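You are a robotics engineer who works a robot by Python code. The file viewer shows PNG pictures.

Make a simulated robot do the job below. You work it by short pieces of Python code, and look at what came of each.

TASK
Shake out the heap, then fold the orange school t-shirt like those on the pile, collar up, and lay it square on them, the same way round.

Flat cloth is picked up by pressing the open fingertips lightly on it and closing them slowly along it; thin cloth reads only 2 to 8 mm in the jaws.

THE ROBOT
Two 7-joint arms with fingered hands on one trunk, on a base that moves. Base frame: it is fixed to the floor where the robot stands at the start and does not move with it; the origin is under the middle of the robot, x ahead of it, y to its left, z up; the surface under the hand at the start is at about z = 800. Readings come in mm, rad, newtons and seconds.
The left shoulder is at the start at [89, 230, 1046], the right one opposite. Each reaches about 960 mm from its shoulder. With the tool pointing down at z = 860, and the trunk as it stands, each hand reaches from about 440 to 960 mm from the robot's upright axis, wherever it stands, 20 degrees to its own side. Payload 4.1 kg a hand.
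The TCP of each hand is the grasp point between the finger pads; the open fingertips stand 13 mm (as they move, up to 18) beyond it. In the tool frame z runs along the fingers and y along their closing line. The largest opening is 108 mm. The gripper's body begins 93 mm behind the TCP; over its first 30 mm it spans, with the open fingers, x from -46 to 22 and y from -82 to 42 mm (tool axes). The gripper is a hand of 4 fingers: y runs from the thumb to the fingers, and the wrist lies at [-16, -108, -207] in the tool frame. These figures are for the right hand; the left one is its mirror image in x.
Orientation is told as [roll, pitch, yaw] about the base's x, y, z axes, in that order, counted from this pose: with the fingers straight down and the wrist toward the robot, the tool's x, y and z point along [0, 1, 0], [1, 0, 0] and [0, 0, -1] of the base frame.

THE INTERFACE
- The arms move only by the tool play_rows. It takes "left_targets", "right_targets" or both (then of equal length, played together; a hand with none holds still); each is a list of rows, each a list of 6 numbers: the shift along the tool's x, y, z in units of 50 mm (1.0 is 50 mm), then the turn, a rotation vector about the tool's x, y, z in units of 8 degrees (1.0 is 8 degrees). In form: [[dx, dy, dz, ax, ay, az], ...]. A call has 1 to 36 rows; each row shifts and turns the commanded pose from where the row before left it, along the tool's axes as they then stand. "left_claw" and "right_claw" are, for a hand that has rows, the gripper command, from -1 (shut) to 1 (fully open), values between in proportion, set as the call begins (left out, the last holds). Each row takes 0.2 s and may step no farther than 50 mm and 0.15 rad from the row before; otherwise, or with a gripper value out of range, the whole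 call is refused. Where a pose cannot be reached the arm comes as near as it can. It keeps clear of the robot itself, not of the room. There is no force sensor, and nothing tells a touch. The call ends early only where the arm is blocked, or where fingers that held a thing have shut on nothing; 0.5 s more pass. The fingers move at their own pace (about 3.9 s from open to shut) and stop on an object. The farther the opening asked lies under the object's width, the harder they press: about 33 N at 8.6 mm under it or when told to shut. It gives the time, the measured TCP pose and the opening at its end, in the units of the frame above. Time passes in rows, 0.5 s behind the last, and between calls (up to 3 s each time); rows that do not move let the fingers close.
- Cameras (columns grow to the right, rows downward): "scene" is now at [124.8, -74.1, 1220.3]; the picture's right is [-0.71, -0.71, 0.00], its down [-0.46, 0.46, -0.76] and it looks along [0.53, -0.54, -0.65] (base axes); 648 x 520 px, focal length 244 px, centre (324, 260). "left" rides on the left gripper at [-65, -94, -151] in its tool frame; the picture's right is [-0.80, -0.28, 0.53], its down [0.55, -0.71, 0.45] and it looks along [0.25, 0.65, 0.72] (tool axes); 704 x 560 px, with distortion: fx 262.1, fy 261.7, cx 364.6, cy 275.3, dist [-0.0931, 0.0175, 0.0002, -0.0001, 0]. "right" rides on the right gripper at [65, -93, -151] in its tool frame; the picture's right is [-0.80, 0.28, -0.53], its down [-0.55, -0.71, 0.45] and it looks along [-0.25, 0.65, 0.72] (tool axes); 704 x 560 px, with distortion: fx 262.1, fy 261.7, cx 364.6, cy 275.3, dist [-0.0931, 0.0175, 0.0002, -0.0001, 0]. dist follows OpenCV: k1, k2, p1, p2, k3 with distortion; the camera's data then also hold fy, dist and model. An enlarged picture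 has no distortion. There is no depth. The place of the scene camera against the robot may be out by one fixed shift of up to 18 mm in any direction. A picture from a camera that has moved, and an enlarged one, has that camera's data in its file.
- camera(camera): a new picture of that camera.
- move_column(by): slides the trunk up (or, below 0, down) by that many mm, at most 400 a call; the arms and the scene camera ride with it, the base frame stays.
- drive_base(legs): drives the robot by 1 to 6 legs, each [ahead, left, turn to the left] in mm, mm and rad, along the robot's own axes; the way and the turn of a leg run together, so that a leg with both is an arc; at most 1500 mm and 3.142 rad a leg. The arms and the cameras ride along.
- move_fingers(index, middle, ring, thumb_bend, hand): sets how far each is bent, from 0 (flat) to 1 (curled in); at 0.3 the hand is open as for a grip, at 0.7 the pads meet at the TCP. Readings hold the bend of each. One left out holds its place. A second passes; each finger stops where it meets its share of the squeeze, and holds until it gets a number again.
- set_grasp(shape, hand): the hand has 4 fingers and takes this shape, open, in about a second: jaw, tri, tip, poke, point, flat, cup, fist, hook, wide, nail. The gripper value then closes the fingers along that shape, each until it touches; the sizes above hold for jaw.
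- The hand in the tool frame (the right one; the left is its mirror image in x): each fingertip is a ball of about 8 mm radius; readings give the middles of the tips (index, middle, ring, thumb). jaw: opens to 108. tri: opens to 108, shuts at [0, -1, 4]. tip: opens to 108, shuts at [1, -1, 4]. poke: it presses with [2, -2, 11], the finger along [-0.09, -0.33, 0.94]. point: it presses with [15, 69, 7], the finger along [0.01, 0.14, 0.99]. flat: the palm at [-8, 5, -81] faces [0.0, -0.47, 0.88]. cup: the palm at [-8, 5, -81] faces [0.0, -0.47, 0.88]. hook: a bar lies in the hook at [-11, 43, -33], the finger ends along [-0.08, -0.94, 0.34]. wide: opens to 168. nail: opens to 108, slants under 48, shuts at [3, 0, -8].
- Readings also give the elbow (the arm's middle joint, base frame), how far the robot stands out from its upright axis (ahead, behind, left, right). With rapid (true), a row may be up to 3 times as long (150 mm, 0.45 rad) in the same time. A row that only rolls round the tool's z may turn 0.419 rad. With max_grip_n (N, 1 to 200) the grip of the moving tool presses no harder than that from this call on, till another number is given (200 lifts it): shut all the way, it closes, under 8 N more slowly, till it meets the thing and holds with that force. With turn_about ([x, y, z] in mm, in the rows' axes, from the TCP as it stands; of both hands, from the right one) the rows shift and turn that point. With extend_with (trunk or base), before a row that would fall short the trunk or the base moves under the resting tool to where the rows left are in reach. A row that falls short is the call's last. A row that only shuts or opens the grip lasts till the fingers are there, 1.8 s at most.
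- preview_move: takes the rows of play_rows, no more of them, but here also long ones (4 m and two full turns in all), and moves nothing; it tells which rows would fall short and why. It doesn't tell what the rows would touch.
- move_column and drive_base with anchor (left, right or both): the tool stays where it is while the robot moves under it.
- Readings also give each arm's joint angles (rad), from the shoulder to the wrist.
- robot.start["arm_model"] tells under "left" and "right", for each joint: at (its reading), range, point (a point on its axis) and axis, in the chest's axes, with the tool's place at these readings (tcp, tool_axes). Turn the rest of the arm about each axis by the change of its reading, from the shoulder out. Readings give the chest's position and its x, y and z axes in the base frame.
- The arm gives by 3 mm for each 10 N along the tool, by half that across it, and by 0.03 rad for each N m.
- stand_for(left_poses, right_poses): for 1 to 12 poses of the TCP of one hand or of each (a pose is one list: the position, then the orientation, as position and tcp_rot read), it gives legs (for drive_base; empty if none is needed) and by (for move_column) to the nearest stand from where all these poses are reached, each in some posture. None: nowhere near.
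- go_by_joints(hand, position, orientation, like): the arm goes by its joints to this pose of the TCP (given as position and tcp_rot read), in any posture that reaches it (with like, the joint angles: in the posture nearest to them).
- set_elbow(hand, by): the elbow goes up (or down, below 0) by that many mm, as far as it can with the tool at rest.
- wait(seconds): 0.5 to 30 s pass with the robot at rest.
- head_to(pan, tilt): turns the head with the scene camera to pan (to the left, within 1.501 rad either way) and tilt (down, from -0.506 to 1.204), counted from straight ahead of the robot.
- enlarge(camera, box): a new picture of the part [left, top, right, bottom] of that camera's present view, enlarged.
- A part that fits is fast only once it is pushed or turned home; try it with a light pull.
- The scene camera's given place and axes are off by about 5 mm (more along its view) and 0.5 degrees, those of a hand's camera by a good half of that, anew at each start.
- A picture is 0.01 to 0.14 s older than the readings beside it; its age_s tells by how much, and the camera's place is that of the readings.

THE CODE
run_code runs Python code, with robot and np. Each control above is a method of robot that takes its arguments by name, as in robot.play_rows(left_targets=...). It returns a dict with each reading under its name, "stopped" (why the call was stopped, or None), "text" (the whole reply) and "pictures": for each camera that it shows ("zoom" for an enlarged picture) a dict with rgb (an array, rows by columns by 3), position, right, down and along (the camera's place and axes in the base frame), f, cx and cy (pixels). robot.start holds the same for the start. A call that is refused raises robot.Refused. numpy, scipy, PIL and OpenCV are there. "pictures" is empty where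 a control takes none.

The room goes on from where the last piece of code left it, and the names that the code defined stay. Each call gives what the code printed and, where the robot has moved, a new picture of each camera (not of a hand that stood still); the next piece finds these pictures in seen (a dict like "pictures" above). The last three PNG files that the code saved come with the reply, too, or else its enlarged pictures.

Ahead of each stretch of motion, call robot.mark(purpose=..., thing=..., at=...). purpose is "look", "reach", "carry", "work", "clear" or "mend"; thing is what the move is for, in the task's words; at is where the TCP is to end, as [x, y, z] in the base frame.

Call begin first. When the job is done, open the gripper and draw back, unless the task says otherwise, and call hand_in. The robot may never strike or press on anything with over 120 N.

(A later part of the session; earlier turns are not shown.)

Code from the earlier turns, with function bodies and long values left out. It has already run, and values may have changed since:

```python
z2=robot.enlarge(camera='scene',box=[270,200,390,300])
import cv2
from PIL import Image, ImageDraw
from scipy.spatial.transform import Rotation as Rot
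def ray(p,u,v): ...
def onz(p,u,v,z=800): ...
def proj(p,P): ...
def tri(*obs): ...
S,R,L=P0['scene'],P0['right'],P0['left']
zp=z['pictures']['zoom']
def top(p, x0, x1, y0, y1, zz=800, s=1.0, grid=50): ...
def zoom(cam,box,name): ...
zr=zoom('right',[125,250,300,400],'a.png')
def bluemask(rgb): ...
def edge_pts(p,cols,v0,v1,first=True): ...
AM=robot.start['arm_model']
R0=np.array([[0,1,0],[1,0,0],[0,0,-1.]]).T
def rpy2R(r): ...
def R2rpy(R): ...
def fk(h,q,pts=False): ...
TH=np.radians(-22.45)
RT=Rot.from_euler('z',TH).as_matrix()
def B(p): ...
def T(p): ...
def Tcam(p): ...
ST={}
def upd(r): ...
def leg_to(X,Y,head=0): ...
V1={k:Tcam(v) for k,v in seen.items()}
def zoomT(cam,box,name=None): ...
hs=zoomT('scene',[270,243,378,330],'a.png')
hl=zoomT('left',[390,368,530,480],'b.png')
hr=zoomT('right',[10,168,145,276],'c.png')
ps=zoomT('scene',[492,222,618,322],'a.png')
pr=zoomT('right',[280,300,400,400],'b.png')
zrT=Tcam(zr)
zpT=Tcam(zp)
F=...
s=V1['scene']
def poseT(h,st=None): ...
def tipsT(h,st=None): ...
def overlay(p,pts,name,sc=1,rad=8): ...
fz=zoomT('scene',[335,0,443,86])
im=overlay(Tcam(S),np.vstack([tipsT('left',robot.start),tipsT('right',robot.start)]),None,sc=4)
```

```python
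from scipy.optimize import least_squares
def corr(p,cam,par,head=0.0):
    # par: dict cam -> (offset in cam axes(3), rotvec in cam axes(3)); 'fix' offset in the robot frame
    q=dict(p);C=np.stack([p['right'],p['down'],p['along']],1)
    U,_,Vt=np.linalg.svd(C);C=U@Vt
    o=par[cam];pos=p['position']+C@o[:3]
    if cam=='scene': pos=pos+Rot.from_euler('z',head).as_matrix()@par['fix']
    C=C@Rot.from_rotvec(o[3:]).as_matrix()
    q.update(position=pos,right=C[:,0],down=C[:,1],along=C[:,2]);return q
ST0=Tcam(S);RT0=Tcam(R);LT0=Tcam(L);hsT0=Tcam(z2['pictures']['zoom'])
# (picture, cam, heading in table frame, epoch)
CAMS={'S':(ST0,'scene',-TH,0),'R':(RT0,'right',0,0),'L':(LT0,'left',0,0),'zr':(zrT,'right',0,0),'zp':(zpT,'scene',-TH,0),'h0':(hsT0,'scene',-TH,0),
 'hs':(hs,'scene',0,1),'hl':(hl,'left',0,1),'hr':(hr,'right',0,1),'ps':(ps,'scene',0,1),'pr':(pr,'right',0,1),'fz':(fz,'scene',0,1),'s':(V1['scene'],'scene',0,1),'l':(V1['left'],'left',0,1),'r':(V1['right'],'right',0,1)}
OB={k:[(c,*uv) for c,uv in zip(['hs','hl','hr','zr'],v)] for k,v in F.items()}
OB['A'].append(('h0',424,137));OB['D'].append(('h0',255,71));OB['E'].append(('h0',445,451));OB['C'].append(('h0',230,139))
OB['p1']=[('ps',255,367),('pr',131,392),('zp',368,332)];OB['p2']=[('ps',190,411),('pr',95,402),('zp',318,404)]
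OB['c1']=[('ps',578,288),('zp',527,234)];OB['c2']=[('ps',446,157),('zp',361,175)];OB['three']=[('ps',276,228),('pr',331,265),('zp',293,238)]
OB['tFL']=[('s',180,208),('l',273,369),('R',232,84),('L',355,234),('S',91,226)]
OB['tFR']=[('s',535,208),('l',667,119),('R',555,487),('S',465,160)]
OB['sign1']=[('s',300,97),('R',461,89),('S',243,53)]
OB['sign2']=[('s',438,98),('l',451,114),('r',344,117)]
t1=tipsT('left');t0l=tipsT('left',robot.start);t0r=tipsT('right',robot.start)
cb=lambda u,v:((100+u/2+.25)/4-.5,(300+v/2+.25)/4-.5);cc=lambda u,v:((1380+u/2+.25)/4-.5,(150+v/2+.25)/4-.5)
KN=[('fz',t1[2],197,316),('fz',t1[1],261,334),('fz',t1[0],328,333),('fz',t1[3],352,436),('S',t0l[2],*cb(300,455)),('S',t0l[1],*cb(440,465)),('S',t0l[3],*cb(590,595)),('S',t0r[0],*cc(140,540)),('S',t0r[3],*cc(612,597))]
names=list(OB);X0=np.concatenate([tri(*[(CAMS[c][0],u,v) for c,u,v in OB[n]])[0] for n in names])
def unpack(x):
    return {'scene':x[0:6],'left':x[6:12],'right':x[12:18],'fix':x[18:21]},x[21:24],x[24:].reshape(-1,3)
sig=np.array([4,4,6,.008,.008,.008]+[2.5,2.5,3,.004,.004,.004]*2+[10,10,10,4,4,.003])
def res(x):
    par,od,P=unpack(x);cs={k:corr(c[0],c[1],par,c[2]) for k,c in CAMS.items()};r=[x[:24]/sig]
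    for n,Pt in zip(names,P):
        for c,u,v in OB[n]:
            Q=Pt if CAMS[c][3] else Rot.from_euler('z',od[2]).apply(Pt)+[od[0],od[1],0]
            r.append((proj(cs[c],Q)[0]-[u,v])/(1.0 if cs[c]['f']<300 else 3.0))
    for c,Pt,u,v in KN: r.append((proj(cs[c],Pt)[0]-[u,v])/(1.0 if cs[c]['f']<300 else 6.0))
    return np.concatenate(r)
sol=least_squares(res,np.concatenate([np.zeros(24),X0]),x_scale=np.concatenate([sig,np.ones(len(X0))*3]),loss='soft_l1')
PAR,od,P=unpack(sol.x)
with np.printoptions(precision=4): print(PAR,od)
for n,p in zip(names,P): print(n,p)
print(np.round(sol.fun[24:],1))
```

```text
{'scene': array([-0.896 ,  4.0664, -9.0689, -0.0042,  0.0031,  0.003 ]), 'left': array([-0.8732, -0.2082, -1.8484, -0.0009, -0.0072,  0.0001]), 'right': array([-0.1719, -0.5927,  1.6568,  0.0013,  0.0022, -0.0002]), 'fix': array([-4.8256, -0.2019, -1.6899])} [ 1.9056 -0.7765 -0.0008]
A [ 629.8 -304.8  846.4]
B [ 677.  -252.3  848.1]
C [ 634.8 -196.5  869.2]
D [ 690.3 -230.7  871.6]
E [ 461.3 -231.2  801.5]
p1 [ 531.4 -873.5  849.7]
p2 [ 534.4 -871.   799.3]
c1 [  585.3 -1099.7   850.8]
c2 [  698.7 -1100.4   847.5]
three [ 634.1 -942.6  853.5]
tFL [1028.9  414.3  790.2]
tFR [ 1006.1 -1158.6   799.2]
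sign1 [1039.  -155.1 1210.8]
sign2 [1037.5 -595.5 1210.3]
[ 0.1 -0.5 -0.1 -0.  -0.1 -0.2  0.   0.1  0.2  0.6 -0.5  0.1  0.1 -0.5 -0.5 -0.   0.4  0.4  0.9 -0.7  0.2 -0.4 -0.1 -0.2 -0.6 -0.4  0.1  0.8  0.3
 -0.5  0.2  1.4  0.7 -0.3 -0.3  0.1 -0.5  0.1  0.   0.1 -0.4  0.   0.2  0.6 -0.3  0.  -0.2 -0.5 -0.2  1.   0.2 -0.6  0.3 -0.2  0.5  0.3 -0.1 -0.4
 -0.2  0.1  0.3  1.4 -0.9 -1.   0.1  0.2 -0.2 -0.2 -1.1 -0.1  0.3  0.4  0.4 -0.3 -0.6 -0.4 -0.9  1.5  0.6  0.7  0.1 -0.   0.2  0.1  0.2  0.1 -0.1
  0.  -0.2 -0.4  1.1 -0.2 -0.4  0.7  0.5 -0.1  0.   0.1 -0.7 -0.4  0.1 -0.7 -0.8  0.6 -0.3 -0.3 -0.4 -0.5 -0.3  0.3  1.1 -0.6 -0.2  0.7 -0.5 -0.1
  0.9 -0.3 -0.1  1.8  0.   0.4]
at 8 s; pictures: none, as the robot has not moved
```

```python
def cam(name,p=None):
    p=p or seen[name]
    return corr(Tcam(p),name,PAR,ST['robot x, y, heading'][2]-TH)
def zoomC(c,box,name=None,enh=0):
    z=robot.enlarge(camera=c,box=[int(b) for b in box]);p=z['pictures']['zoom']
    if name: Image.fromarray(enhance(p['rgb']) if enh else p['rgb']).save(name)
    return cam(c,p)
def enhance(rgb,k=1.5):
    f=rgb.astype(np.float32);g=cv2.GaussianBlur(f,(0,0),0.8);b=cv2.GaussianBlur(f,(0,0),7)
    return np.clip(g+k*(g-b)+10,0,255).astype(np.uint8)
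a=zoomC('left',[420,370,500,434],'a.png',1)
b=zoomC('left',[430,420,510,484],'b.png',1)
c=zoomC('scene',[285,248,365,325],'c.png',1)
```

```text
at 8 s; pictures: a.png, b.png, c.png
```

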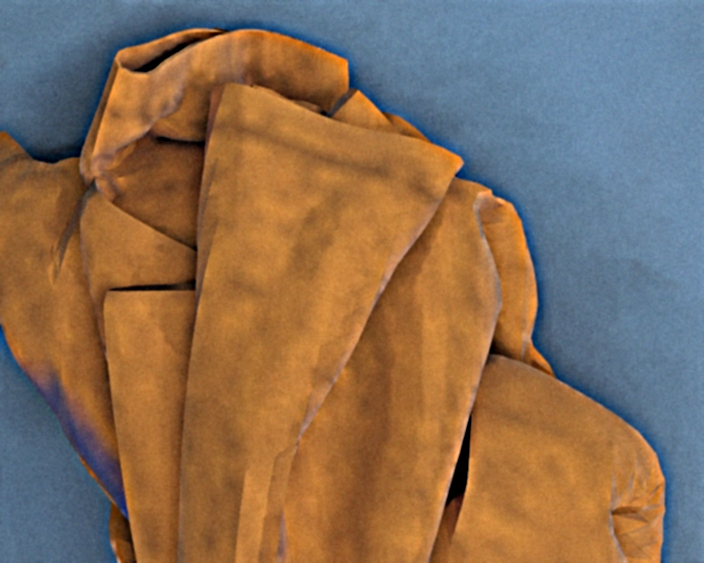

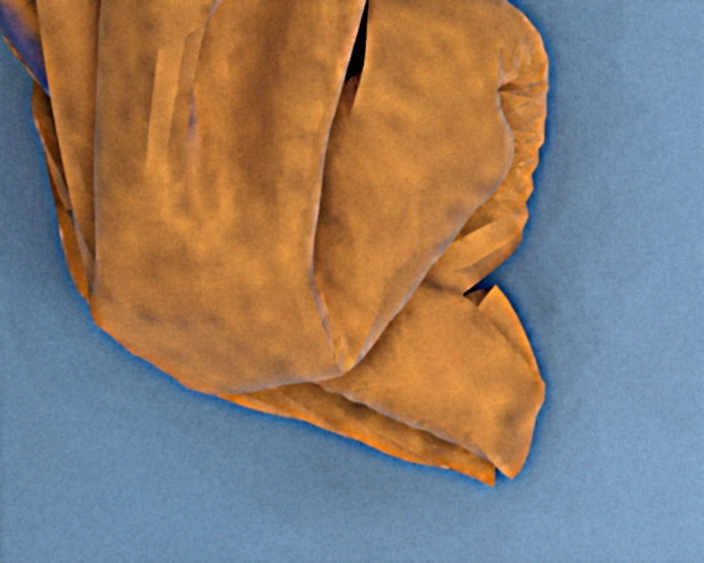

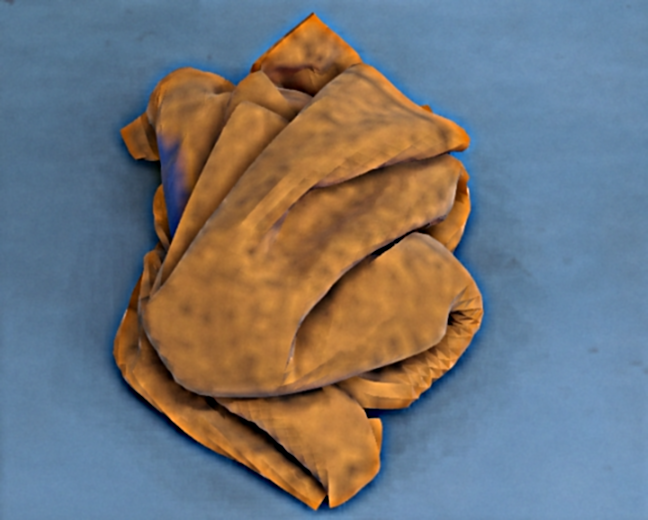

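```python
def ortho(p,x0,x1,y0,y1,zz,s,img=None):
    W=int((y1-y0)*s);H=int((x1-x0)*s)
    yy,xx=np.meshgrid(y1-np.arange(W)/s,x1-np.arange(H)/s)
    Pp=np.stack([xx.ravel(),yy.ravel(),np.broadcast_to(zz,xx.shape).ravel()],1)
    uv=proj(p,Pp).astype(np.float32)
    return cv2.remap(p['rgb'] if img is None else img,uv[:,0].reshape(H,W),uv[:,1].reshape(H,W),cv2.INTER_LINEAR)
def sweep(cs,x0,x1,y0,y1,zs,s=1.0,w=5):
    gs=[np.log(cv2.GaussianBlur(c['rgb'][...,0].astype(np.float32),(0,0),1.0)+10) for c in cs]
    out=[]
    G=lambda a:cv2.GaussianBlur(a,(0,0),w*s)
    for zz in zs:
        I=[ortho(c,x0,x1,y0,y1,zz,s,g) for c,g in zip(cs,gs)]
        I=[i-cv2.GaussianBlur(i,(0,0),4*s) for i in I];I=[i/np.sqrt(cv2.GaussianBlur(i*i,(0,0),3*s)+2e-5) for i in I]
        sc=0;n=0
        for i in range(len(I)):
            for j in range(i): sc=sc+G(I[i]*I[j]);n+=1
        out.append(sc/n)
    out=np.array(out);return np.array(zs)[out.argmax(0)],out.max(0)
cs=[corr(hl,'left',PAR),corr(hr,'right',PAR),corr(hs,'scene',PAR),corr(zrT,'right',PAR)]
cs[3]['position']=cs[3]['position']+[1.7,-1.2,0]
Hm,Sc=sweep(cs,440,720,-340,-120,np.arange(795,900,1.5))
print('     ',np.arange(-160,-331,-10))
for x in range(710,440,-10): print(x,' '.join('%4d'%Hm[720-x,-120-y] if Sc[720-x,-120-y]>0.25 else '   .' for y in range(-160,-331,-10)))
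top(cs[0],440,720,-340,-120,zz=852,s=3,grid=20).save('a.png')
```

```text
[-160 -170 -180 -190 -200 -210 -220 -230 -240 -250 -260 -270 -280 -290 -300 -310 -320 -330]
710  814    .    .    .    .    .    .  802    .    .    .    .    .    .    .    .    .    .
700  819  819    .    .    .    .    .  859    .    .    .    .    .    .    .    .    .    .
690  823    .    .    .    .  858  864  868  840  838  826  820  817    .    .    .    .    .
680  837  837    .    .  853  859  865  871  843    .    .    .  817    .    .    .    .    .
670  844  847  844    .  855  861  853  856  850    .  852    .    .    .    .    .    .    .
660  849    .  850  853  858    .    .  858  856    .    .  849  847    .    .    .    .    .
650  850  816  853  856  861  862    .  859  861  861  873  871    .  840    .    .    .    .
640  852  819  859  861    .  867  870  865  861  862  874  871  870    .  843    .    .    .
630  850  825  862  867  870  870  870  871  871  867  864  841  870  870  844    .    .    .
620  850  831  865  868  870  871  874  874  874  871  868  865  849  846  843  811    .  799
610  846  832  865  867  871  874  876  877  876  874  874  856  850  849  807  810    .    .
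600  813  837  865  868  873  876  879  879  877  877  864  859  855  847  805  807    .  819
590  820  861  865  870  874  879  882  880  882  865  858  858  861  829  849  850  799  798
580  826  861  864  871  874  880  883  876  867  861  886  859  846  846  852    .    .    .
570    .  858  859  892  879  882  877  876  864  865  864  853  852    .  828    .    .    .
560    .  858  859    .  880  883  873  865  870  859  859  858  853    .  825  825    .    .
550    .    .  876  879  880  870  867  868  871  862  862  859  886  850  816  819    .  798
540    .  870  873  877  877  870  868  871  864  864  861    .  853  832  808  813    .    .
530  855  865  873  874  874  870  870  861  862  865  852    .    .  805  807    .    .  796
520    .    .    .    .  868  868  867  861  856  850  825  826  805  807    .    .    .    .
510    .    .  889    .    .    .  859  852  858  829  808  805  807    .    .    .    .    .
500    .    .  835  898    .  840  834  832  831  885  808  810    .    .    .    .    .    .
490    .    .  802  835  835  862  873  829  838  892  804    .  799    .    .    .    .    .
480    .    .    .    .  804  834  870  879  820  802  802  796    .    .    .    .    .    .
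470    .    .    .    .    .  805  829  879  801  802  804    .    .    .    .    .    .    .
460    .    .    .    .  817  838    .    .  804  804    .    .    .    .    .    .    .    .
450    .    .    .    .    .    .    .    .    .    .    .    .    .    .    .    .    .    .
at 8 s; pictures: a.png
```

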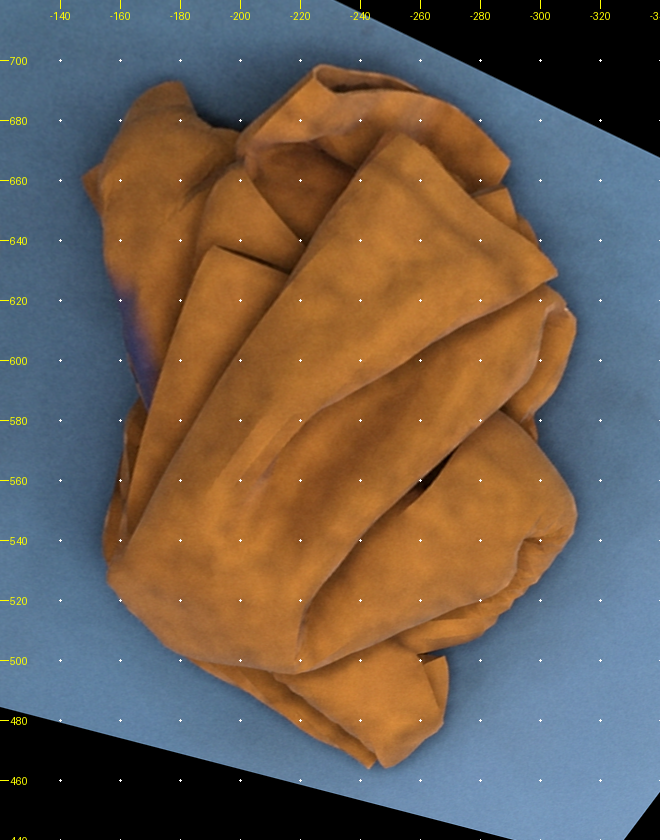

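```python
from scipy.spatial.transform import Slerp
from scipy.interpolate import PchipInterpolator
def ori(yaw=0,pitch=0,roll=0):
    # table frame, degrees. pitch>0 swings the fingers toward their own +y (forward); roll about that forward axis
    return Rot.from_euler('z',yaw,degrees=True).as_matrix()@Rot.from_euler('y',-pitch,degrees=True).as_matrix()@Rot.from_euler('x',roll,degrees=True).as_matrix()@R0
CMD={h:poseT(h) for h in('left','right')}
def sync(h=None):
    for k in([h] if h else('left','right')): CMD[k]=poseT(k)
def path(h,wps,n,ease=True,ts=None,start=None):
    # wps: list of (pos,R); returns n poses along a smooth curve
    s0=start or CMD[h]
    Ps=[s0[0]]+[np.array(w[0],float) for w in wps];Rs=[s0[1]]
    for w in wps: Rs.append(Rs[-1] if w[1] is None else w[1])
    if ts is None:
        d=[max(np.linalg.norm(Ps[i+1]-Ps[i])/50,Rot.from_matrix(Rs[i].T@Rs[i+1]).magnitude()/0.15,1e-3) for i in range(len(wps))]
        ts=np.concatenate([[0],np.cumsum(d)])
    ts=np.array(ts,float);ts=ts/ts[-1]
    u=np.arange(1,n+1)/n
    if ease:
        a=min(0.3,2.5/n);f=lambda x:np.where(x<a,x*x/(2*a),np.where(x>1-a,1-a-(1-x)**2/(2*a),x-a/2))/(1-a);u=np.clip(f(u),0,1)
    pp=PchipInterpolator(ts,np.array(Ps))(u);rr=Slerp(ts,Rot.from_matrix(np.array(Rs)))(u).as_matrix()
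    return list(zip(pp,rr))
def rows(h,poses,start=None):
    p,Rr=start or CMD[h];out=[]
    for q,Q in poses:
        out.append(np.concatenate([Rr.T@(q-p)/50,Rot.from_matrix(Rr.T@Q).as_rotvec()/np.radians(8)]).tolist());p,Rr=q,Q
    return out
def mx(rw):
    a=np.array(rw);return round(float(np.linalg.norm(a[:,:3],axis=1).max()*50),1),round(float(np.linalg.norm(a[:,3:],axis=1).max()*np.radians(8)),3)
def claw(w): return float(np.clip(w/54-1,-1,1))
def show():
    for h in('left','right'):
        p,Rr=poseT(h);print(h,p,'err',p-CMD[h][0],'rot err %.3f'%Rot.from_matrix(Rr.T@CMD[h][1]).magnitude(),'w',ST[h+'_gripper_width'],'q',np.round(ST[h+'_joint angles'],2).tolist(),'elb',T(ST[h+'_elbow']))
    print('t',ST['clock'],'chest',T(ST['chest position']))
def preview(L=None,R=None):
    kw={}
    if L: kw['left_targets']=rows('left',L);print('L',mx(kw['left_targets']),end=' ')
    if R: kw['right_targets']=rows('right',R);print('R',mx(kw['right_targets']),end=' ')
    print(robot.preview_move(**kw)['text'])
def play(L=None,R=None,lw=None,rw=None,**kw):
    if L: kw['left_targets']=rows('left',L)
    if R: kw['right_targets']=rows('right',R)
    if lw is not None: kw['left_claw']=claw(lw)
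    if rw is not None: kw['right_claw']=claw(rw)
    r=upd(robot.play_rows(**kw))
    if L: CMD['left']=L[-1]
    if R: CMD['right']=R[-1]
    if r.get('stopped'): print(r['text']);sync()
    return r
def hold(h,n): return [CMD[h]]*n
def mark(purpose,thing,at): robot.mark(purpose=purpose,thing=thing,at=B(at).tolist())
# kinematics
def chestT():
    return T(ST['chest position']),RT.T@np.array(ST['chest axes']).T
def fkT(h,q,ch=None):
    c,Cc=ch or chestT();tcp,Rt,Pp,A=fk(h,q,True);U,_,Vt=np.linalg.svd(Rt)
    return c+Cc@tcp,Cc@U@Vt,c+Pp@Cc.T,A@Cc.T
def ik(h,p,Rr,q0,ch=None,it=60):
    lim=np.array(AM[h]['range']);q=np.array(q0,float);mid=lim.mean(1);half=(lim[:,1]-lim[:,0])/2
    for i in range(it):
        t,Rt,Pp,A=fkT(h,q,ch);e=np.concatenate([(p-t)/300,Rot.from_matrix(Rr@Rt.T).as_rotvec()])
        J=np.vstack([np.cross(A,t-Pp).T/300,A.T]);x=(q-mid)/half
        w=1/(1+30*np.abs(x)**12);Jw=J*w;Ji=Jw.T@np.linalg.inv(Jw@J.T+1e-4*np.eye(6))
        dq=Ji@e+(np.eye(7)-Ji@J)@(-0.03*x**7);dq*=min(1,0.3/np.abs(dq).max())
        q=np.clip(q+dq,lim[:,0],lim[:,1])
        if np.linalg.norm(e)<1e-3 and i>4: break
    return q,np.linalg.norm(e)*300,float((half-np.abs(q-mid)).min())
def follow(h,poses,q0=None,ch=None,verbose=True):
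    q=np.array(q0 if q0 is not None else ST[h+'_joint angles']);worst=0;mm=9
    for p,Rr in poses:
        q,e,m=ik(h,p,Rr,q,ch);worst=max(worst,e);mm=min(mm,m)
    if verbose: print(h,'worst err %.1f margin %.2f'%(worst,mm),np.round(q,2).tolist(),'elbow',fkT(h,q,ch)[2][3])
    return q
show()
G1=np.array([633,-283,854.])
Rp=path('right',[([560,-420,1080],ori(-5)),(G1+[0,0,75],ori(-8))],22)
Lp=path('left',[([560,-100,1330],ori(-15,10)),([500,30,1180],ori(-40,35))],22)
preview(Lp,Rp);follow('right',Rp);follow('left',Lp)
```

```text
left [ 596.7 -332.8 1379.7] err [0. 0. 0.] rot err 0.000 w 107.5 q [2.09, 0.53, -1.17, 1.23, -1.7, 1.66, -2.0] elb [ 414.7   -0.7 1503. ]
right [ 407.6 -769.6 1386.5] err [0. 0. 0.] rot err 0.000 w 107.8 q [0.72, 2.47, -0.74, 1.67, -0.65, 1.07, 2.82] elb [ -27.6 -732.  1525. ]
t 7.6 chest [   5.7 -232.2 1265. ]
L (25.3, 0.068) R (36.4, 0.009) left hand would fall short: row 21, 22 (row 21: joint 7 at its end (1 is at the shoulder); short by 15.0 mm and 0.07 rad; another posture of the arm reaches the last pose; with extend_with the robot looks for a place from which the rows are in reach)
right hand would fall short: row 6, 7, 8, 9, 10, 11, 12, 13, 14, 15, 16, 17, 18, 19, 20, 21 (row 6: joint 2, 7 at its end (1 is at the shoulder); short by 37.0 mm and 0.017 rad; another posture of the arm reaches the last pose; with extend_with the robot looks for a place from which the rows are in reach)
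left fingertips at the last pose, as now bent (base frame): [[489.0, -212.0, 1212.0], [506.0, -204.0, 1213.0], [521.0, -194.0, 1216.0], [456.0, -116.0, 1144.0]]
right fingertips at the last pose, as now bent (base frame): [[532.0, -525.0, 926.0], [524.0, -542.0, 926.0], [515.0, -557.0, 930.0], [419.0, -477.0, 928.0]]
right worst err 334.4 margin 0.00 [-1.15, 2.57, 0.86, 2.09, 0.62, -0.96, 2.46] elbow [ 302.8 -705.2 1444.4]
left worst err 80.2 margin 0.00 [0.12, 1.12, 0.26, 2.19, -1.63, 0.87, -3.0] elbow [ 134.3  355.9 1110.7]
at 8 s; pictures: scene
```

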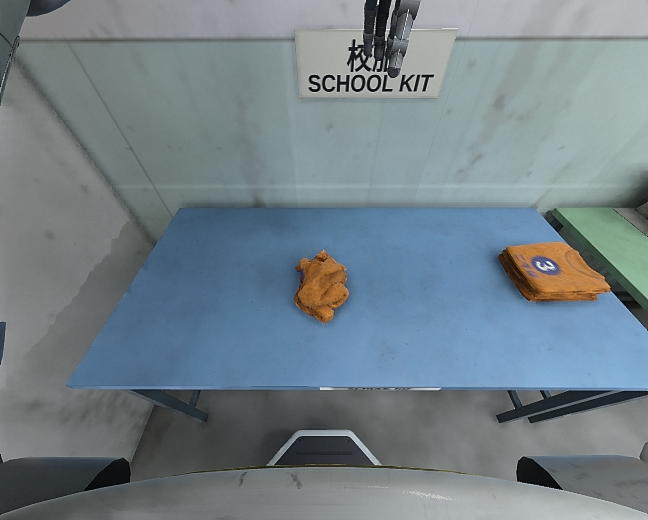

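```python
def skew(a): return np.array([[0,-a[2],a[1]],[a[2],0,-a[0]],[-a[1],a[0],0]])
KM={}
for h in('left','right'):
    m=AM[h];ax=np.array(m['axis']);ax/=np.linalg.norm(ax,axis=1)[:,None]
    U,_,Vt=np.linalg.svd(np.array(m['tool_axes']).T)
    KM[h]=dict(ax=ax,K=np.array([skew(a) for a in ax]),pt=np.array(m['point']),at=np.array(m['at']),tcp=np.array(m['tcp']),Rt=U@Vt,lim=np.array(m['range']))
def bfk(h,Q):
    m=KM[h];N=len(Q);Rr=np.tile(np.eye(3),(N,1,1));t=np.zeros((N,3));Pp=np.zeros((N,7,3));A=np.zeros((N,7,3))
    for i in range(7):
        Pp[:,i]=Rr@m['pt'][i]+t;A[:,i]=Rr@m['ax'][i];d=(Q[:,i]-m['at'][i])[:,None,None];K=m['K'][i]
        Rr=Rr@(np.eye(3)+np.sin(d)*K+(1-np.cos(d))*(K@K));t=Pp[:,i]-Rr@m['pt'][i]
    return Rr@m['tcp']+t,Rr@m['Rt'],Pp,A
def bik(h,p,Rr,Q0,ch=None,it=80,branch=0,center=0.05):
    c,Cc=ch or chestT();p=(np.array(p)-c)@Cc;Rr=Cc.T@Rr
    lim=KM[h]['lim'].copy()
    if branch>0: lim[5,0]=0.0
    if branch<0: lim[5,1]=0.0
    L0=KM[h]['lim'];mid=L0.mean(1);half=(L0[:,1]-L0[:,0])/2;Q=np.clip(np.array(Q0,float),lim[:,0],lim[:,1])
    for i in range(it):
        t,Rt,Pp,A=bfk(h,Q);e=np.concatenate([(p-t)/300,Rot.from_matrix(Rr@Rt.transpose(0,2,1)).as_rotvec()],1)
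        J=np.concatenate([np.cross(A,t[:,None]-Pp)/300,A],2).transpose(0,2,1);x=(Q-mid)/half
        g=np.einsum('nij,ni->nj',J,e);w=np.where(((Q<=lim[:,0]+1e-6)&(g<0))|((Q>=lim[:,1]-1e-6)&(g>0)),1e-3,1.0)
        Jw=J*w[:,None,:];Ji=Jw.transpose(0,2,1)@np.linalg.inv(Jw@J.transpose(0,2,1)+2e-4*np.eye(6))
        nn=-(center if i<it-8 else 0)*3*x**7*w
        dq=np.einsum('nij,nj->ni',Ji,e-np.einsum('nij,nj->ni',J,nn))+nn
        dq*=np.minimum(1,0.3/(np.abs(dq).max(1)+1e-9))[:,None];Q=np.clip(Q+dq,lim[:,0],lim[:,1])
    return Q,np.linalg.norm(e,axis=1)*300,(half-np.abs(Q-mid)).min(1),Pp@Cc.T+c
rng=np.random.default_rng(0)
def best(h,p,Rr,branch,ch=None,N=24):
    lim=KM[h]['lim'];Q0=rng.uniform(lim[:,0]*0.8,lim[:,1]*0.8,(N,7))
    sg=1 if h=='right' else -1
    Q0[:,:4]=np.array([0.6,0.8,0.3*sg,1.3])+rng.normal(0,0.4,(N,4))
    Q0[:,5]=branch*np.abs(Q0[:,5])
    Q,e,m,Pp=bik(h,p,Rr,Q0,ch,branch=branch)
    ok=(e<2)&(Pp[:,3,2]>900)&(-sg*(Pp[:,3,1]-(ch or chestT())[0][1])>120)
    if not ok.any(): return None,-1
    i=np.argmax(np.where(ok,m,-1));return Q[i],m[i]
for pos in [(633,-283,854),(450,-400,815),(780,-400,815),(600,-500,815)]:
    for br in(1,-1):
        print(pos,br)
        for yaw in(-90,-45,0,45,90,135):
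            q,m=best('right',pos,ori(yaw),br);print('   ',yaw,'%.2f'%m,None if q is None else np.round(q,1).tolist())
```

```text
(633, -283, 854) 1
    -90 0.44 [1.5, 0.2, -1.9, 0.9, -1.6, 1.6, -0.5]
    -45 0.63 [1.5, 0.4, -1.8, 1.4, -2.1, 1.4, -0.9]
    0 0.48 [1.4, 0.6, -1.7, 1.6, -2.4, 1.0, -1.5]
    45 0.50 [1.5, 0.7, -2.0, 1.5, -1.9, 0.3, -2.5]
    90 1.05 [1.1, 0.7, -1.3, 1.1, -1.2, 0.9, 2.0]
    135 0.70 [1.3, 0.4, -1.8, 0.8, -0.6, 1.3, 1.0]
(633, -283, 854) -1
    -90 0.02 [1.7, 0.2, -2.1, 1.4, 1.8, -1.4, 3.0]
    -45 0.23 [0.5, -0.2, -0.5, 1.4, -0.5, -1.8, 1.3]
    0 0.61 [0.8, 0.6, -1.2, 1.8, 0.3, -1.4, 1.4]
    45 0.74 [0.6, 0.4, -0.7, 1.8, 0.6, -1.2, 0.2]
    90 0.95 [1.2, 0.7, -1.5, 1.6, 1.8, -0.7, -0.7]
    135 0.60 [1.2, 0.5, -1.2, 1.1, 1.9, -1.4, -1.6]
(450, -400, 815) 1
    -90 0.50 [1.4, 0.5, -2.0, 1.7, -1.8, 1.5, 0.0]
    -45 0.50 [1.4, 0.6, -2.0, 2.0, -2.3, 1.5, -0.4]
    0 0.05 [0.8, 1.0, -1.3, 2.2, -2.8, 1.4, -1.6]
    45 0.39 [0.9, 1.1, -1.4, 2.1, -2.5, 0.6, -2.4]
    90 0.77 [0.3, 0.8, -0.6, 1.7, -1.7, 1.2, 2.1]
    135 0.96 [1.0, 0.9, -1.6, 1.6, -1.1, 1.0, 1.3]
(450, -400, 815) -1
    -90 0.26 [1.5, 0.5, -2.1, 2.1, 1.3, -1.5, -2.7]
    -45 0.04 [0.8, 0.7, -1.6, 2.2, 0.3, -2.0, 2.5]
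    0 0.27 [-0.0, 0.4, -0.7, 2.2, -0.2, -1.5, 0.8]
    45 0.25 [0.4, 1.1, -1.2, 2.3, 0.3, -0.8, 0.7]
    90 0.38 [0.2, 0.7, -0.5, 2.1, 1.2, -1.4, -0.7]
    135 0.57 [0.7, 0.9, -1.0, 1.9, 1.7, -1.4, -1.3]
(780, -400, 815) 1
    -90 -1.00 None
    -45 0.74 [1.3, 0.4, -1.7, 0.8, -2.1, 1.1, -1.4]
    0 0.82 [1.3, 0.6, -1.6, 1.0, -2.0, 0.6, -2.2]
    45 0.73 [1.2, 0.6, -1.8, 0.8, -0.6, 0.5, 2.1]
    90 -1.00 None
    135 -1.00 None
(780, -400, 815) -1
    -90 -1.00 None
    -45 0.58 [0.9, 0.3, -1.1, 1.0, 0.4, -1.4, 1.7]
    0 0.91 [0.8, 0.5, -1.0, 1.3, 0.4, -1.0, 1.0]
    45 0.99 [1.2, 0.7, -1.6, 1.2, 1.6, -0.4, -0.1]
    90 -1.00 None
    135 -1.00 None
(600, -500, 815) 1
    -90 0.56 [1.4, 0.7, -1.9, 1.3, -1.8, 1.4, -0.5]
    -45 0.53 [1.3, 0.9, -1.8, 1.7, -2.3, 1.3, -1.0]
    0 0.34 [0.8, 1.1, -1.2, 1.8, -2.5, 0.9, -2.0]
    45 0.65 [1.2, 1.1, -1.9, 1.5, -0.8, 0.1, 2.3]
    90 1.04 [1.0, 1.0, -1.5, 1.2, -0.8, 0.9, 1.4]
    135 0.66 [1.2, 0.8, -1.8, 0.9, -0.7, 1.3, 0.8]
(600, -500, 815) -1
    -90 0.17 [0.5, -0.2, 0.1, 1.4, -0.9, -1.8, 1.5]
    -45 0.42 [0.3, 0.0, -0.2, 1.7, -0.5, -1.6, 1.0]
    0 0.63 [0.2, 0.2, -0.2, 1.9, 0.1, -1.4, 0.3]
    45 0.69 [0.3, 0.5, -0.2, 1.8, 0.8, -1.3, -0.3]
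    90 0.95 [0.8, 1.0, -1.1, 1.6, 1.9, -1.0, -1.1]
    135 0.56 [1.0, 0.8, -1.2, 1.2, 2.0, -1.4, -1.9]
at 8 s; pictures: none, as the robot has not moved
```

```python
def goj(h,p,Rr,like):
    r=upd(robot.go_by_joints(hand=h,position=B(p).tolist(),orientation=R2rpy(RT@Rr).tolist(),like=[float(x) for x in like]))
    CMD[h]=(np.array(p,float),Rr)
    if r.get('stopped'): print(r['text']);sync(h)
    return r
pL,RL=np.array([520,20,1170.]),ori(0,0,-70)
qL,m=best('left',pL,RL,-1,N=60);print(np.round(qL,2).tolist(),m)
pR,RR=G1+[-10,-20,130],ori(-5)
qR,e,m,_=bik('right',pR,RR,[[0.7,0.6,-0.9,1.8,0.3,-1.4,1.2]],branch=-1);qR=qR[0];print(np.round(qR,2).tolist(),e,m)
assert qL is not None and e[0]<2
mark('reach','orange school t-shirt (second hem corner)',pL)
goj('left',pL,RL,qL)
mark('reach','heap (hem corner of the t-shirt)',G1)
goj('right',pR,RR,qR)
show()
```

```text
[1.91, 1.74, -2.17, 2.08, -2.62, -0.36, -0.69] 0.24692025192124056
[1.15, 0.75, -1.33, 2.08, 0.63, -1.55, 1.67] [0.] [0.4]
left [ 521.3   21.4 1168.7] err [ 1.3  1.4 -1.3] rot err 0.003 w 107.7 q [1.89, 1.75, -2.14, 2.09, -2.64, -0.34, -0.67] elb [ 165.3  359.4 1410. ]
right [ 623.7 -302.   982.7] err [ 0.7  1.  -1.3] rot err 0.002 w 107.8 q [1.11, 0.74, -1.28, 2.08, 0.61, -1.58, 1.64] elb [ 418.6 -638.6 1173. ]
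t 14.8 chest [   6.6 -228.2 1265. ]
at 15 s; pictures: scene, right, left
```

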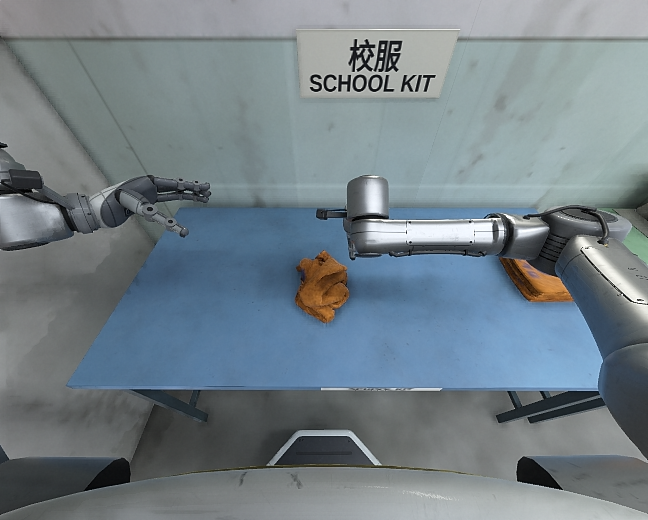

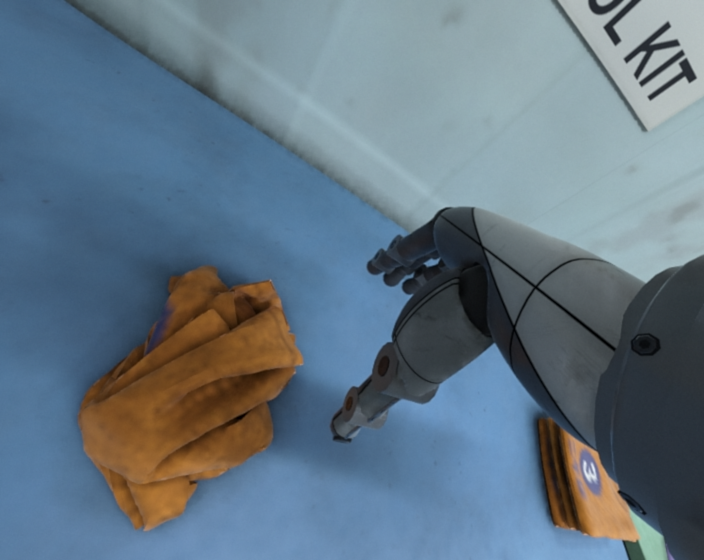

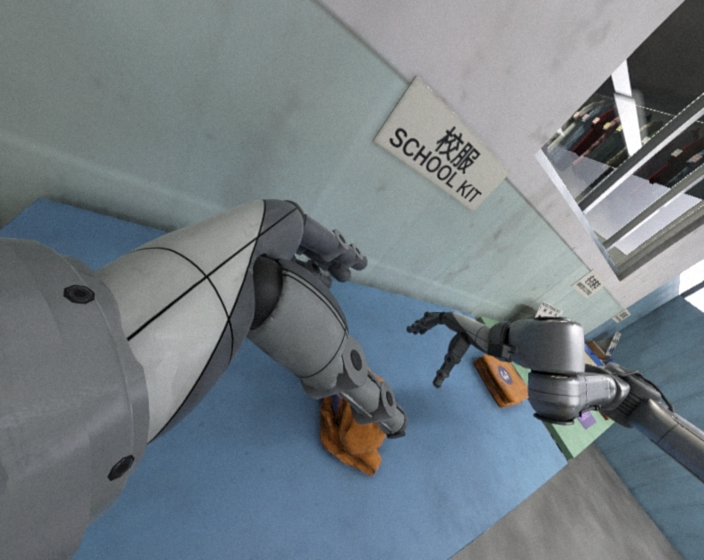

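```python
a=zoomC('right',[200,270,330,400])
overlay(a,[P[0],P[1],P[2],P[3]],'a.png',rad=2)
print(proj(a,P[:4]))
```

```text
[[513.4 387.5]
 [408.7 151.1]
 [124.2 160.8]
 [380.   40.9]]
at 15 s; pictures: a.png
```

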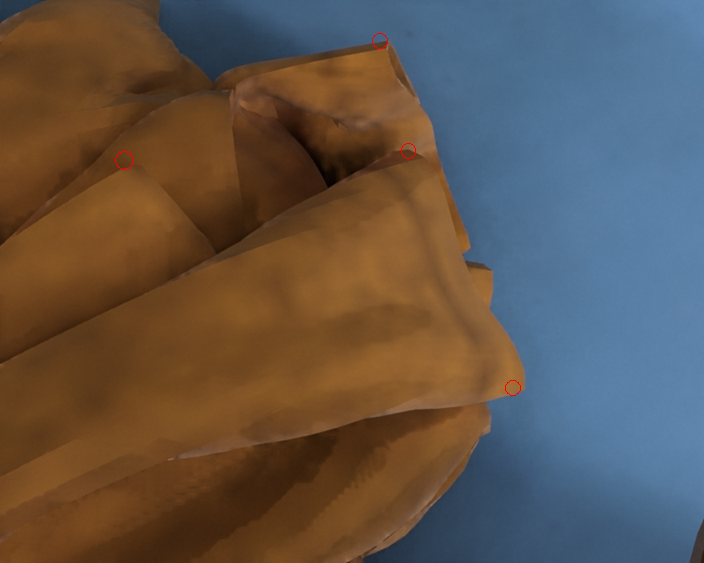

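```python
G1=np.array([634,-279,856.])
Rp=path('right',[(G1+[0,0,45],ori(-8)),(G1,ori(-8))],12)
play(R=Rp,rw=48);show();print(ST['right_fingertips'],tipsT('right'))
a=zoomC('right',[270,220,450,400],'a.png')
b=zoomC('left',[310,340,450,480],'b.png')
```

```text
left [ 521.4   21.4 1168.7] err [ 1.4  1.4 -1.3] rot err 0.003 w 107.7 q [1.89, 1.75, -2.14, 2.09, -2.64, -0.34, -0.67] elb [ 166.2  359.7 1410. ]
right [ 634.2 -279.9  856.4] err [ 0.2 -0.9  0.4] rot err 0.002 w 48.6 q [0.99, 0.59, -1.42, 1.83, 0.4, -1.44, 1.71] elb [ 407.  -600.1 1104. ]
t 18.2 chest [   6.6 -227.9 1265.3]
[[8.3, 31.6, 4.1], [-9.5, 31.4, 4.3], [-27.2, 32.7, 0.1], [-3.8, -32.8, 3.0]] [[ 666.6 -276.1  852.2]
 [ 663.9 -293.7  852. ]
 [ 662.7 -311.4  856.2]
 [ 601.2 -279.1  853.5]]
at 18 s; pictures: scene, right, a.png, b.png
```

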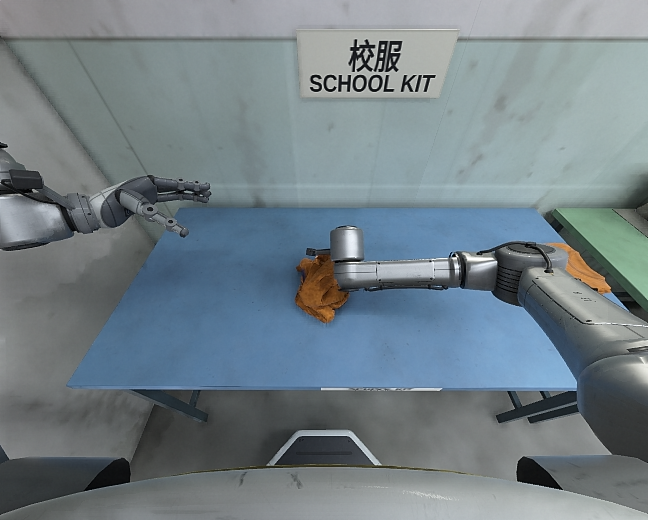

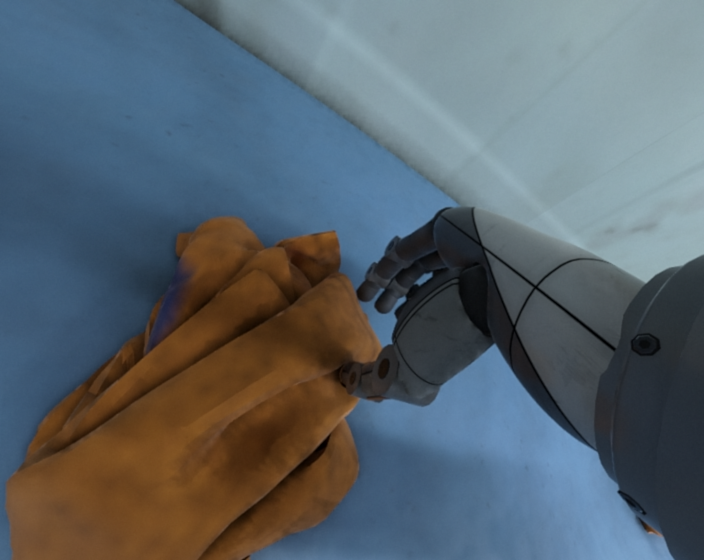

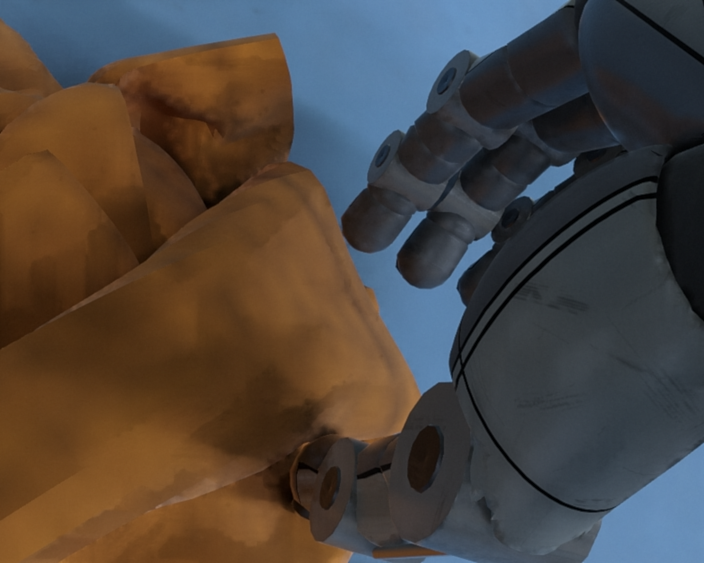

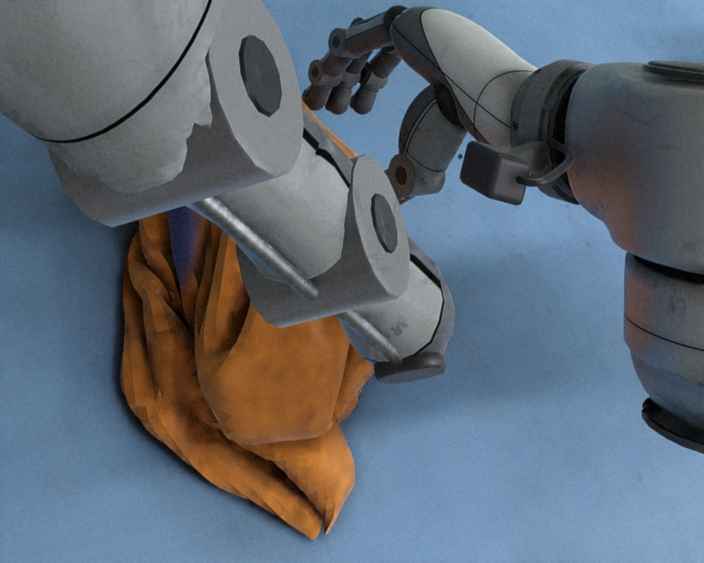

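```python
Rp=path('right',[(G1+[0,0,-10],ori(-8))],3,ease=False)+[(G1+[0,0,-10],ori(-8))]*7
play(R=Rp,rw=0);show();print(ST['right_fingertips'],ST['right_bend'])
a=zoomC('right',[270,220,450,400],'a.png')
```

```text
left [ 521.5   21.6 1168.6] err [ 1.5  1.6 -1.4] rot err 0.002 w 107.7 q [1.89, 1.75, -2.14, 2.09, -2.64, -0.34, -0.67] elb [ 166.2  359.7 1410. ]
right [ 634.1 -279.7  846.1] err [ 0.1 -0.7  0.1] rot err 0.004 w 0.0 q [0.97, 0.58, -1.42, 1.8, 0.39, -1.42, 1.71] elb [ 404.4 -599.  1098. ]
t 20.9 chest [   6.7 -227.8 1265.3]
[[9.6, 3.9, 5.3], [-10.5, 3.5, 6.0], [-26.9, 0.3, -0.1], [0.3, -15.6, 4.5]] [0.7, 0.7, 0.72, 0.7]
at 21 s; pictures: scene, right, a.png
```

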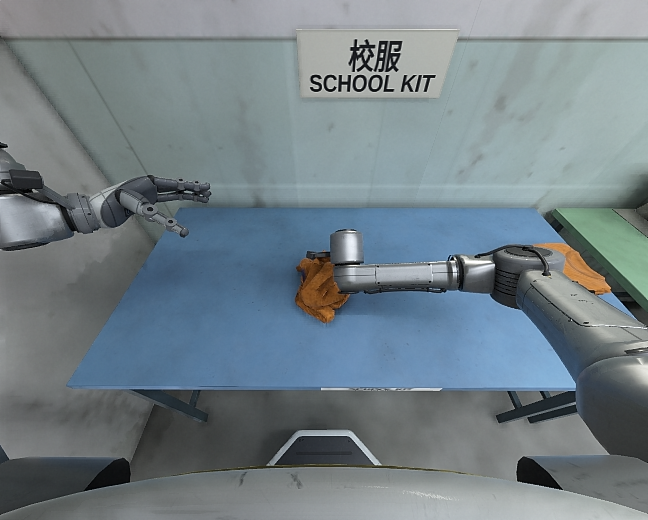

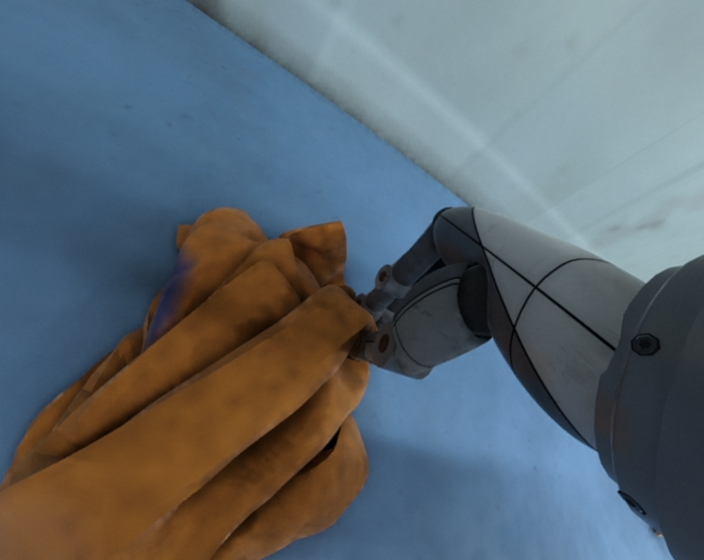

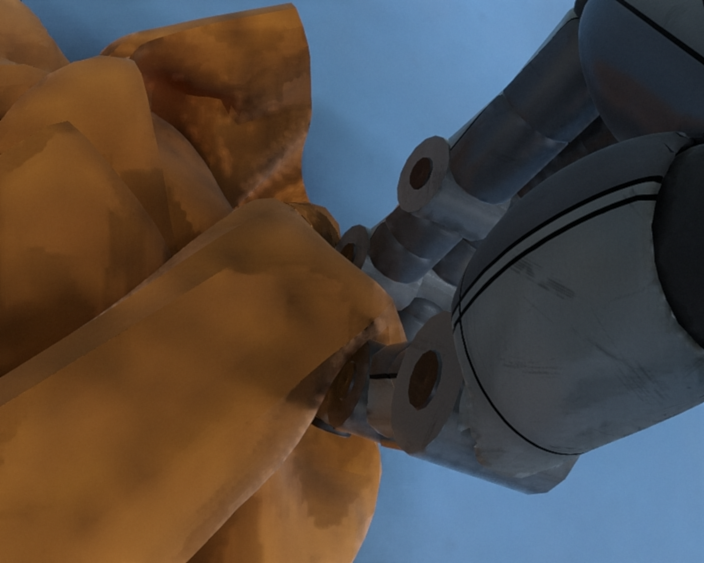

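```python
mark('work','heap: lift it by the hem corner to shake it out',[600,-300,1480])
Rp=path('right',[([622,-272,1010],ori(-5,0,8))],8)
play(R=Rp);show();print(ST['right_fingertips'],ST['right_bend'])
a=zoomC('right',[240,220,450,400],'a.png')
Rp=path('right',[([600,-290,1480],ori(10,25,40))],16)
preview(R=Rp)
Q=np.array([ST['right_joint angles']])
for p,Rr in Rp[::3]:
    Q,e,m,Pp=bik('right',p,Rr,Q,it=30);print(np.round(Q[0],2).tolist(),e,m,Pp[0,3])
```

```text
left [ 521.5   21.6 1168.6] err [ 1.5  1.6 -1.4] rot err 0.003 w 107.7 q [1.89, 1.75, -2.14, 2.09, -2.64, -0.35, -0.67] elb [ 166.2  359.7 1410. ]
right [ 622.3 -272.5 1010.4] err [ 0.3 -0.5  0.4] rot err 0.002 w 0.0 q [1.11, 0.73, -1.22, 2.11, 0.62, -1.53, 1.7] elb [ 420.  -636.9 1174. ]
t 23.3 chest [   6.7 -228.1 1265.2]
[[9.0, 2.5, 4.5], [-9.4, 3.5, 6.2], [-26.9, 0.3, -0.1], [0.2, -12.3, 4.0]] [0.7, 0.7, 0.72, 0.69]
R (34.9, 0.059) every row is in reach
right fingertips at the last pose, as now bent (base frame): [[448.0, -488.0, 1483.0], [451.0, -502.0, 1472.0], [447.0, -519.0, 1464.0], [435.0, -493.0, 1472.0]]
[1.16, 0.77, -1.27, 2.12, 0.65, -1.47, 1.74] [0.] [0.4] [ 424.1 -639.9 1196.5]
[1.24, 0.9, -1.18, 2.24, 0.74, -1.39, 1.73] [0.] [0.3] [ 413.9 -671.8 1246.4]
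[1.32, 1.03, -1.04, 2.3, 0.87, -1.27, 1.68] [0.] [0.2] [ 394.1 -701.2 1294.4]
[1.39, 1.12, -0.89, 2.28, 1.03, -1.14, 1.61] [0.] [0.2] [ 373.2 -720.4 1333.4]
[1.47, 1.18, -0.76, 2.19, 1.2, -1.02, 1.5] [0.] [0.3] [ 358.5 -727.9 1364.9]
[1.52, 1.19, -0.7, 2.11, 1.29, -0.97, 1.43] [0.] [0.4] [ 355.  -726.2 1380.7]
at 24 s; pictures: scene, right, a.png
```

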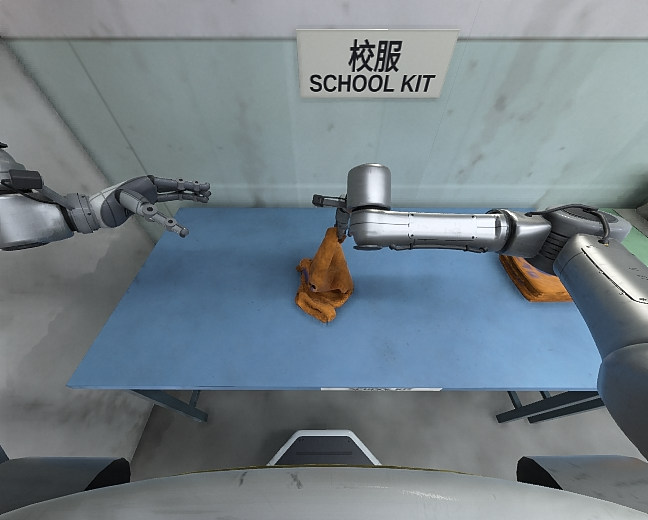

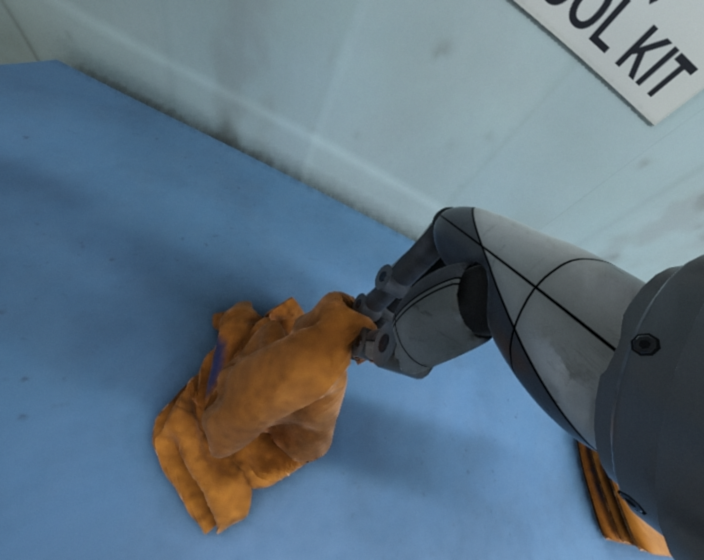

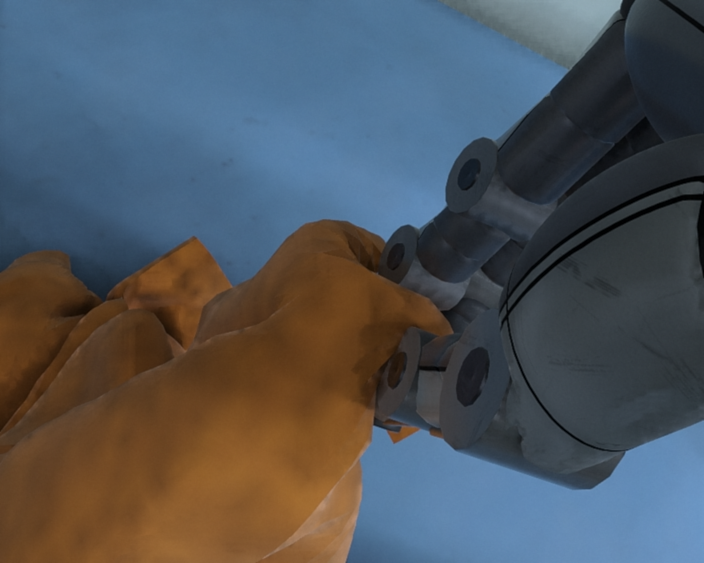

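```python
Rp=path('right',[([600,-290,1480],ori(10,25,40))],16)
play(R=Rp);show();print(ST['right_fingertips'],ST['right_bend'])
a=zoomC('scene',[210,0,480,330],'a.png')
```

```text
left [ 521.5   21.4 1168.6] err [ 1.5  1.4 -1.4] rot err 0.003 w 107.7 q [1.89, 1.75, -2.14, 2.09, -2.64, -0.35, -0.67] elb [ 166.2  359.7 1410. ]
right [ 600.  -290.5 1479.3] err [ 0.  -0.5 -0.7] rot err 0.002 w 0.0 q [1.42, 1.06, -0.52, 2.12, 1.25, -1.14, 1.4] elb [ 382.1 -709.9 1343. ]
t 28.3 chest [   6.6 -228.6 1265.4]
[[9.0, 2.5, 4.5], [-9.4, 3.5, 6.2], [-26.9, 0.3, -0.1], [0.2, -12.3, 4.0]] [0.7, 0.7, 0.72, 0.69]
at 29 s; pictures: scene, right, a.png
```

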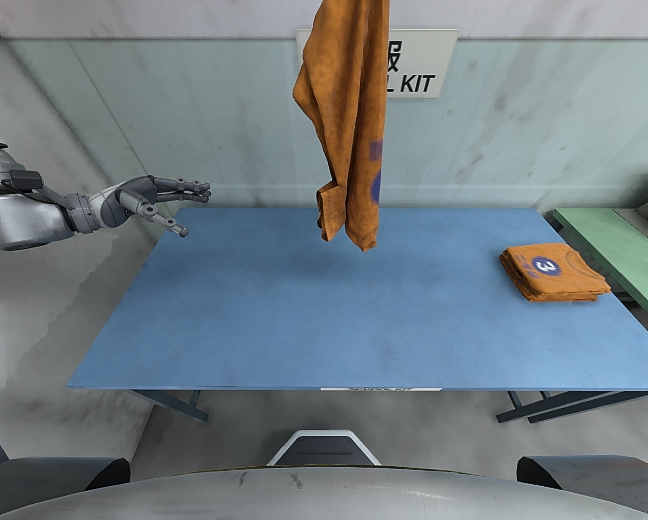

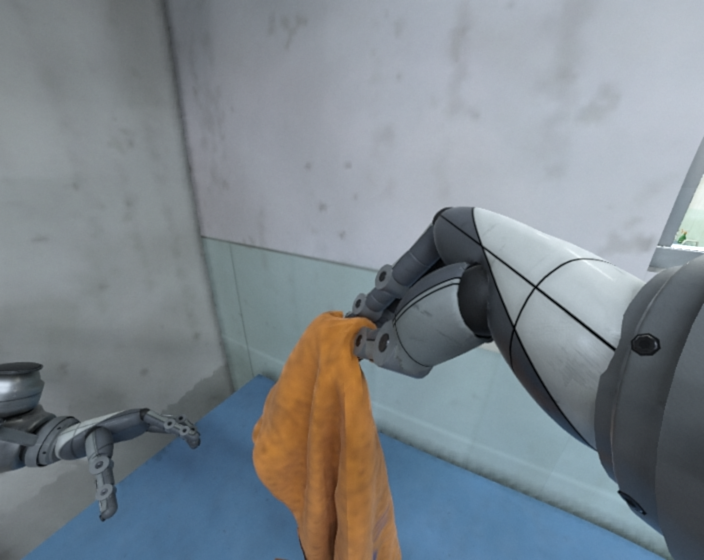

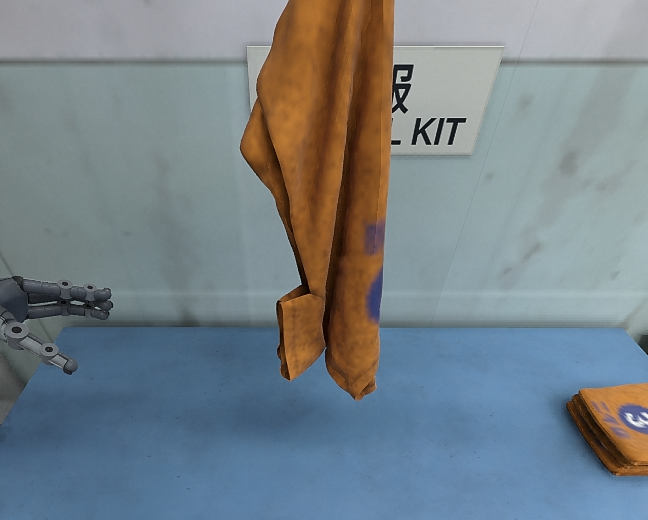

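```python
def snap(c,name=None):
    r=robot.camera(camera=c);p=r['pictures'][c]
    if name: Image.fromarray(p['rgb']).save(name)
    return cam(c,p)
l=snap('left','a.png')
s1=zoomC('scene',[270,0,420,150],'b.png',1)
r1=zoomC('right',[220,290,420,560],'c.png',1)
```

```text
at 30 s; pictures: a.png, b.png, c.png
```

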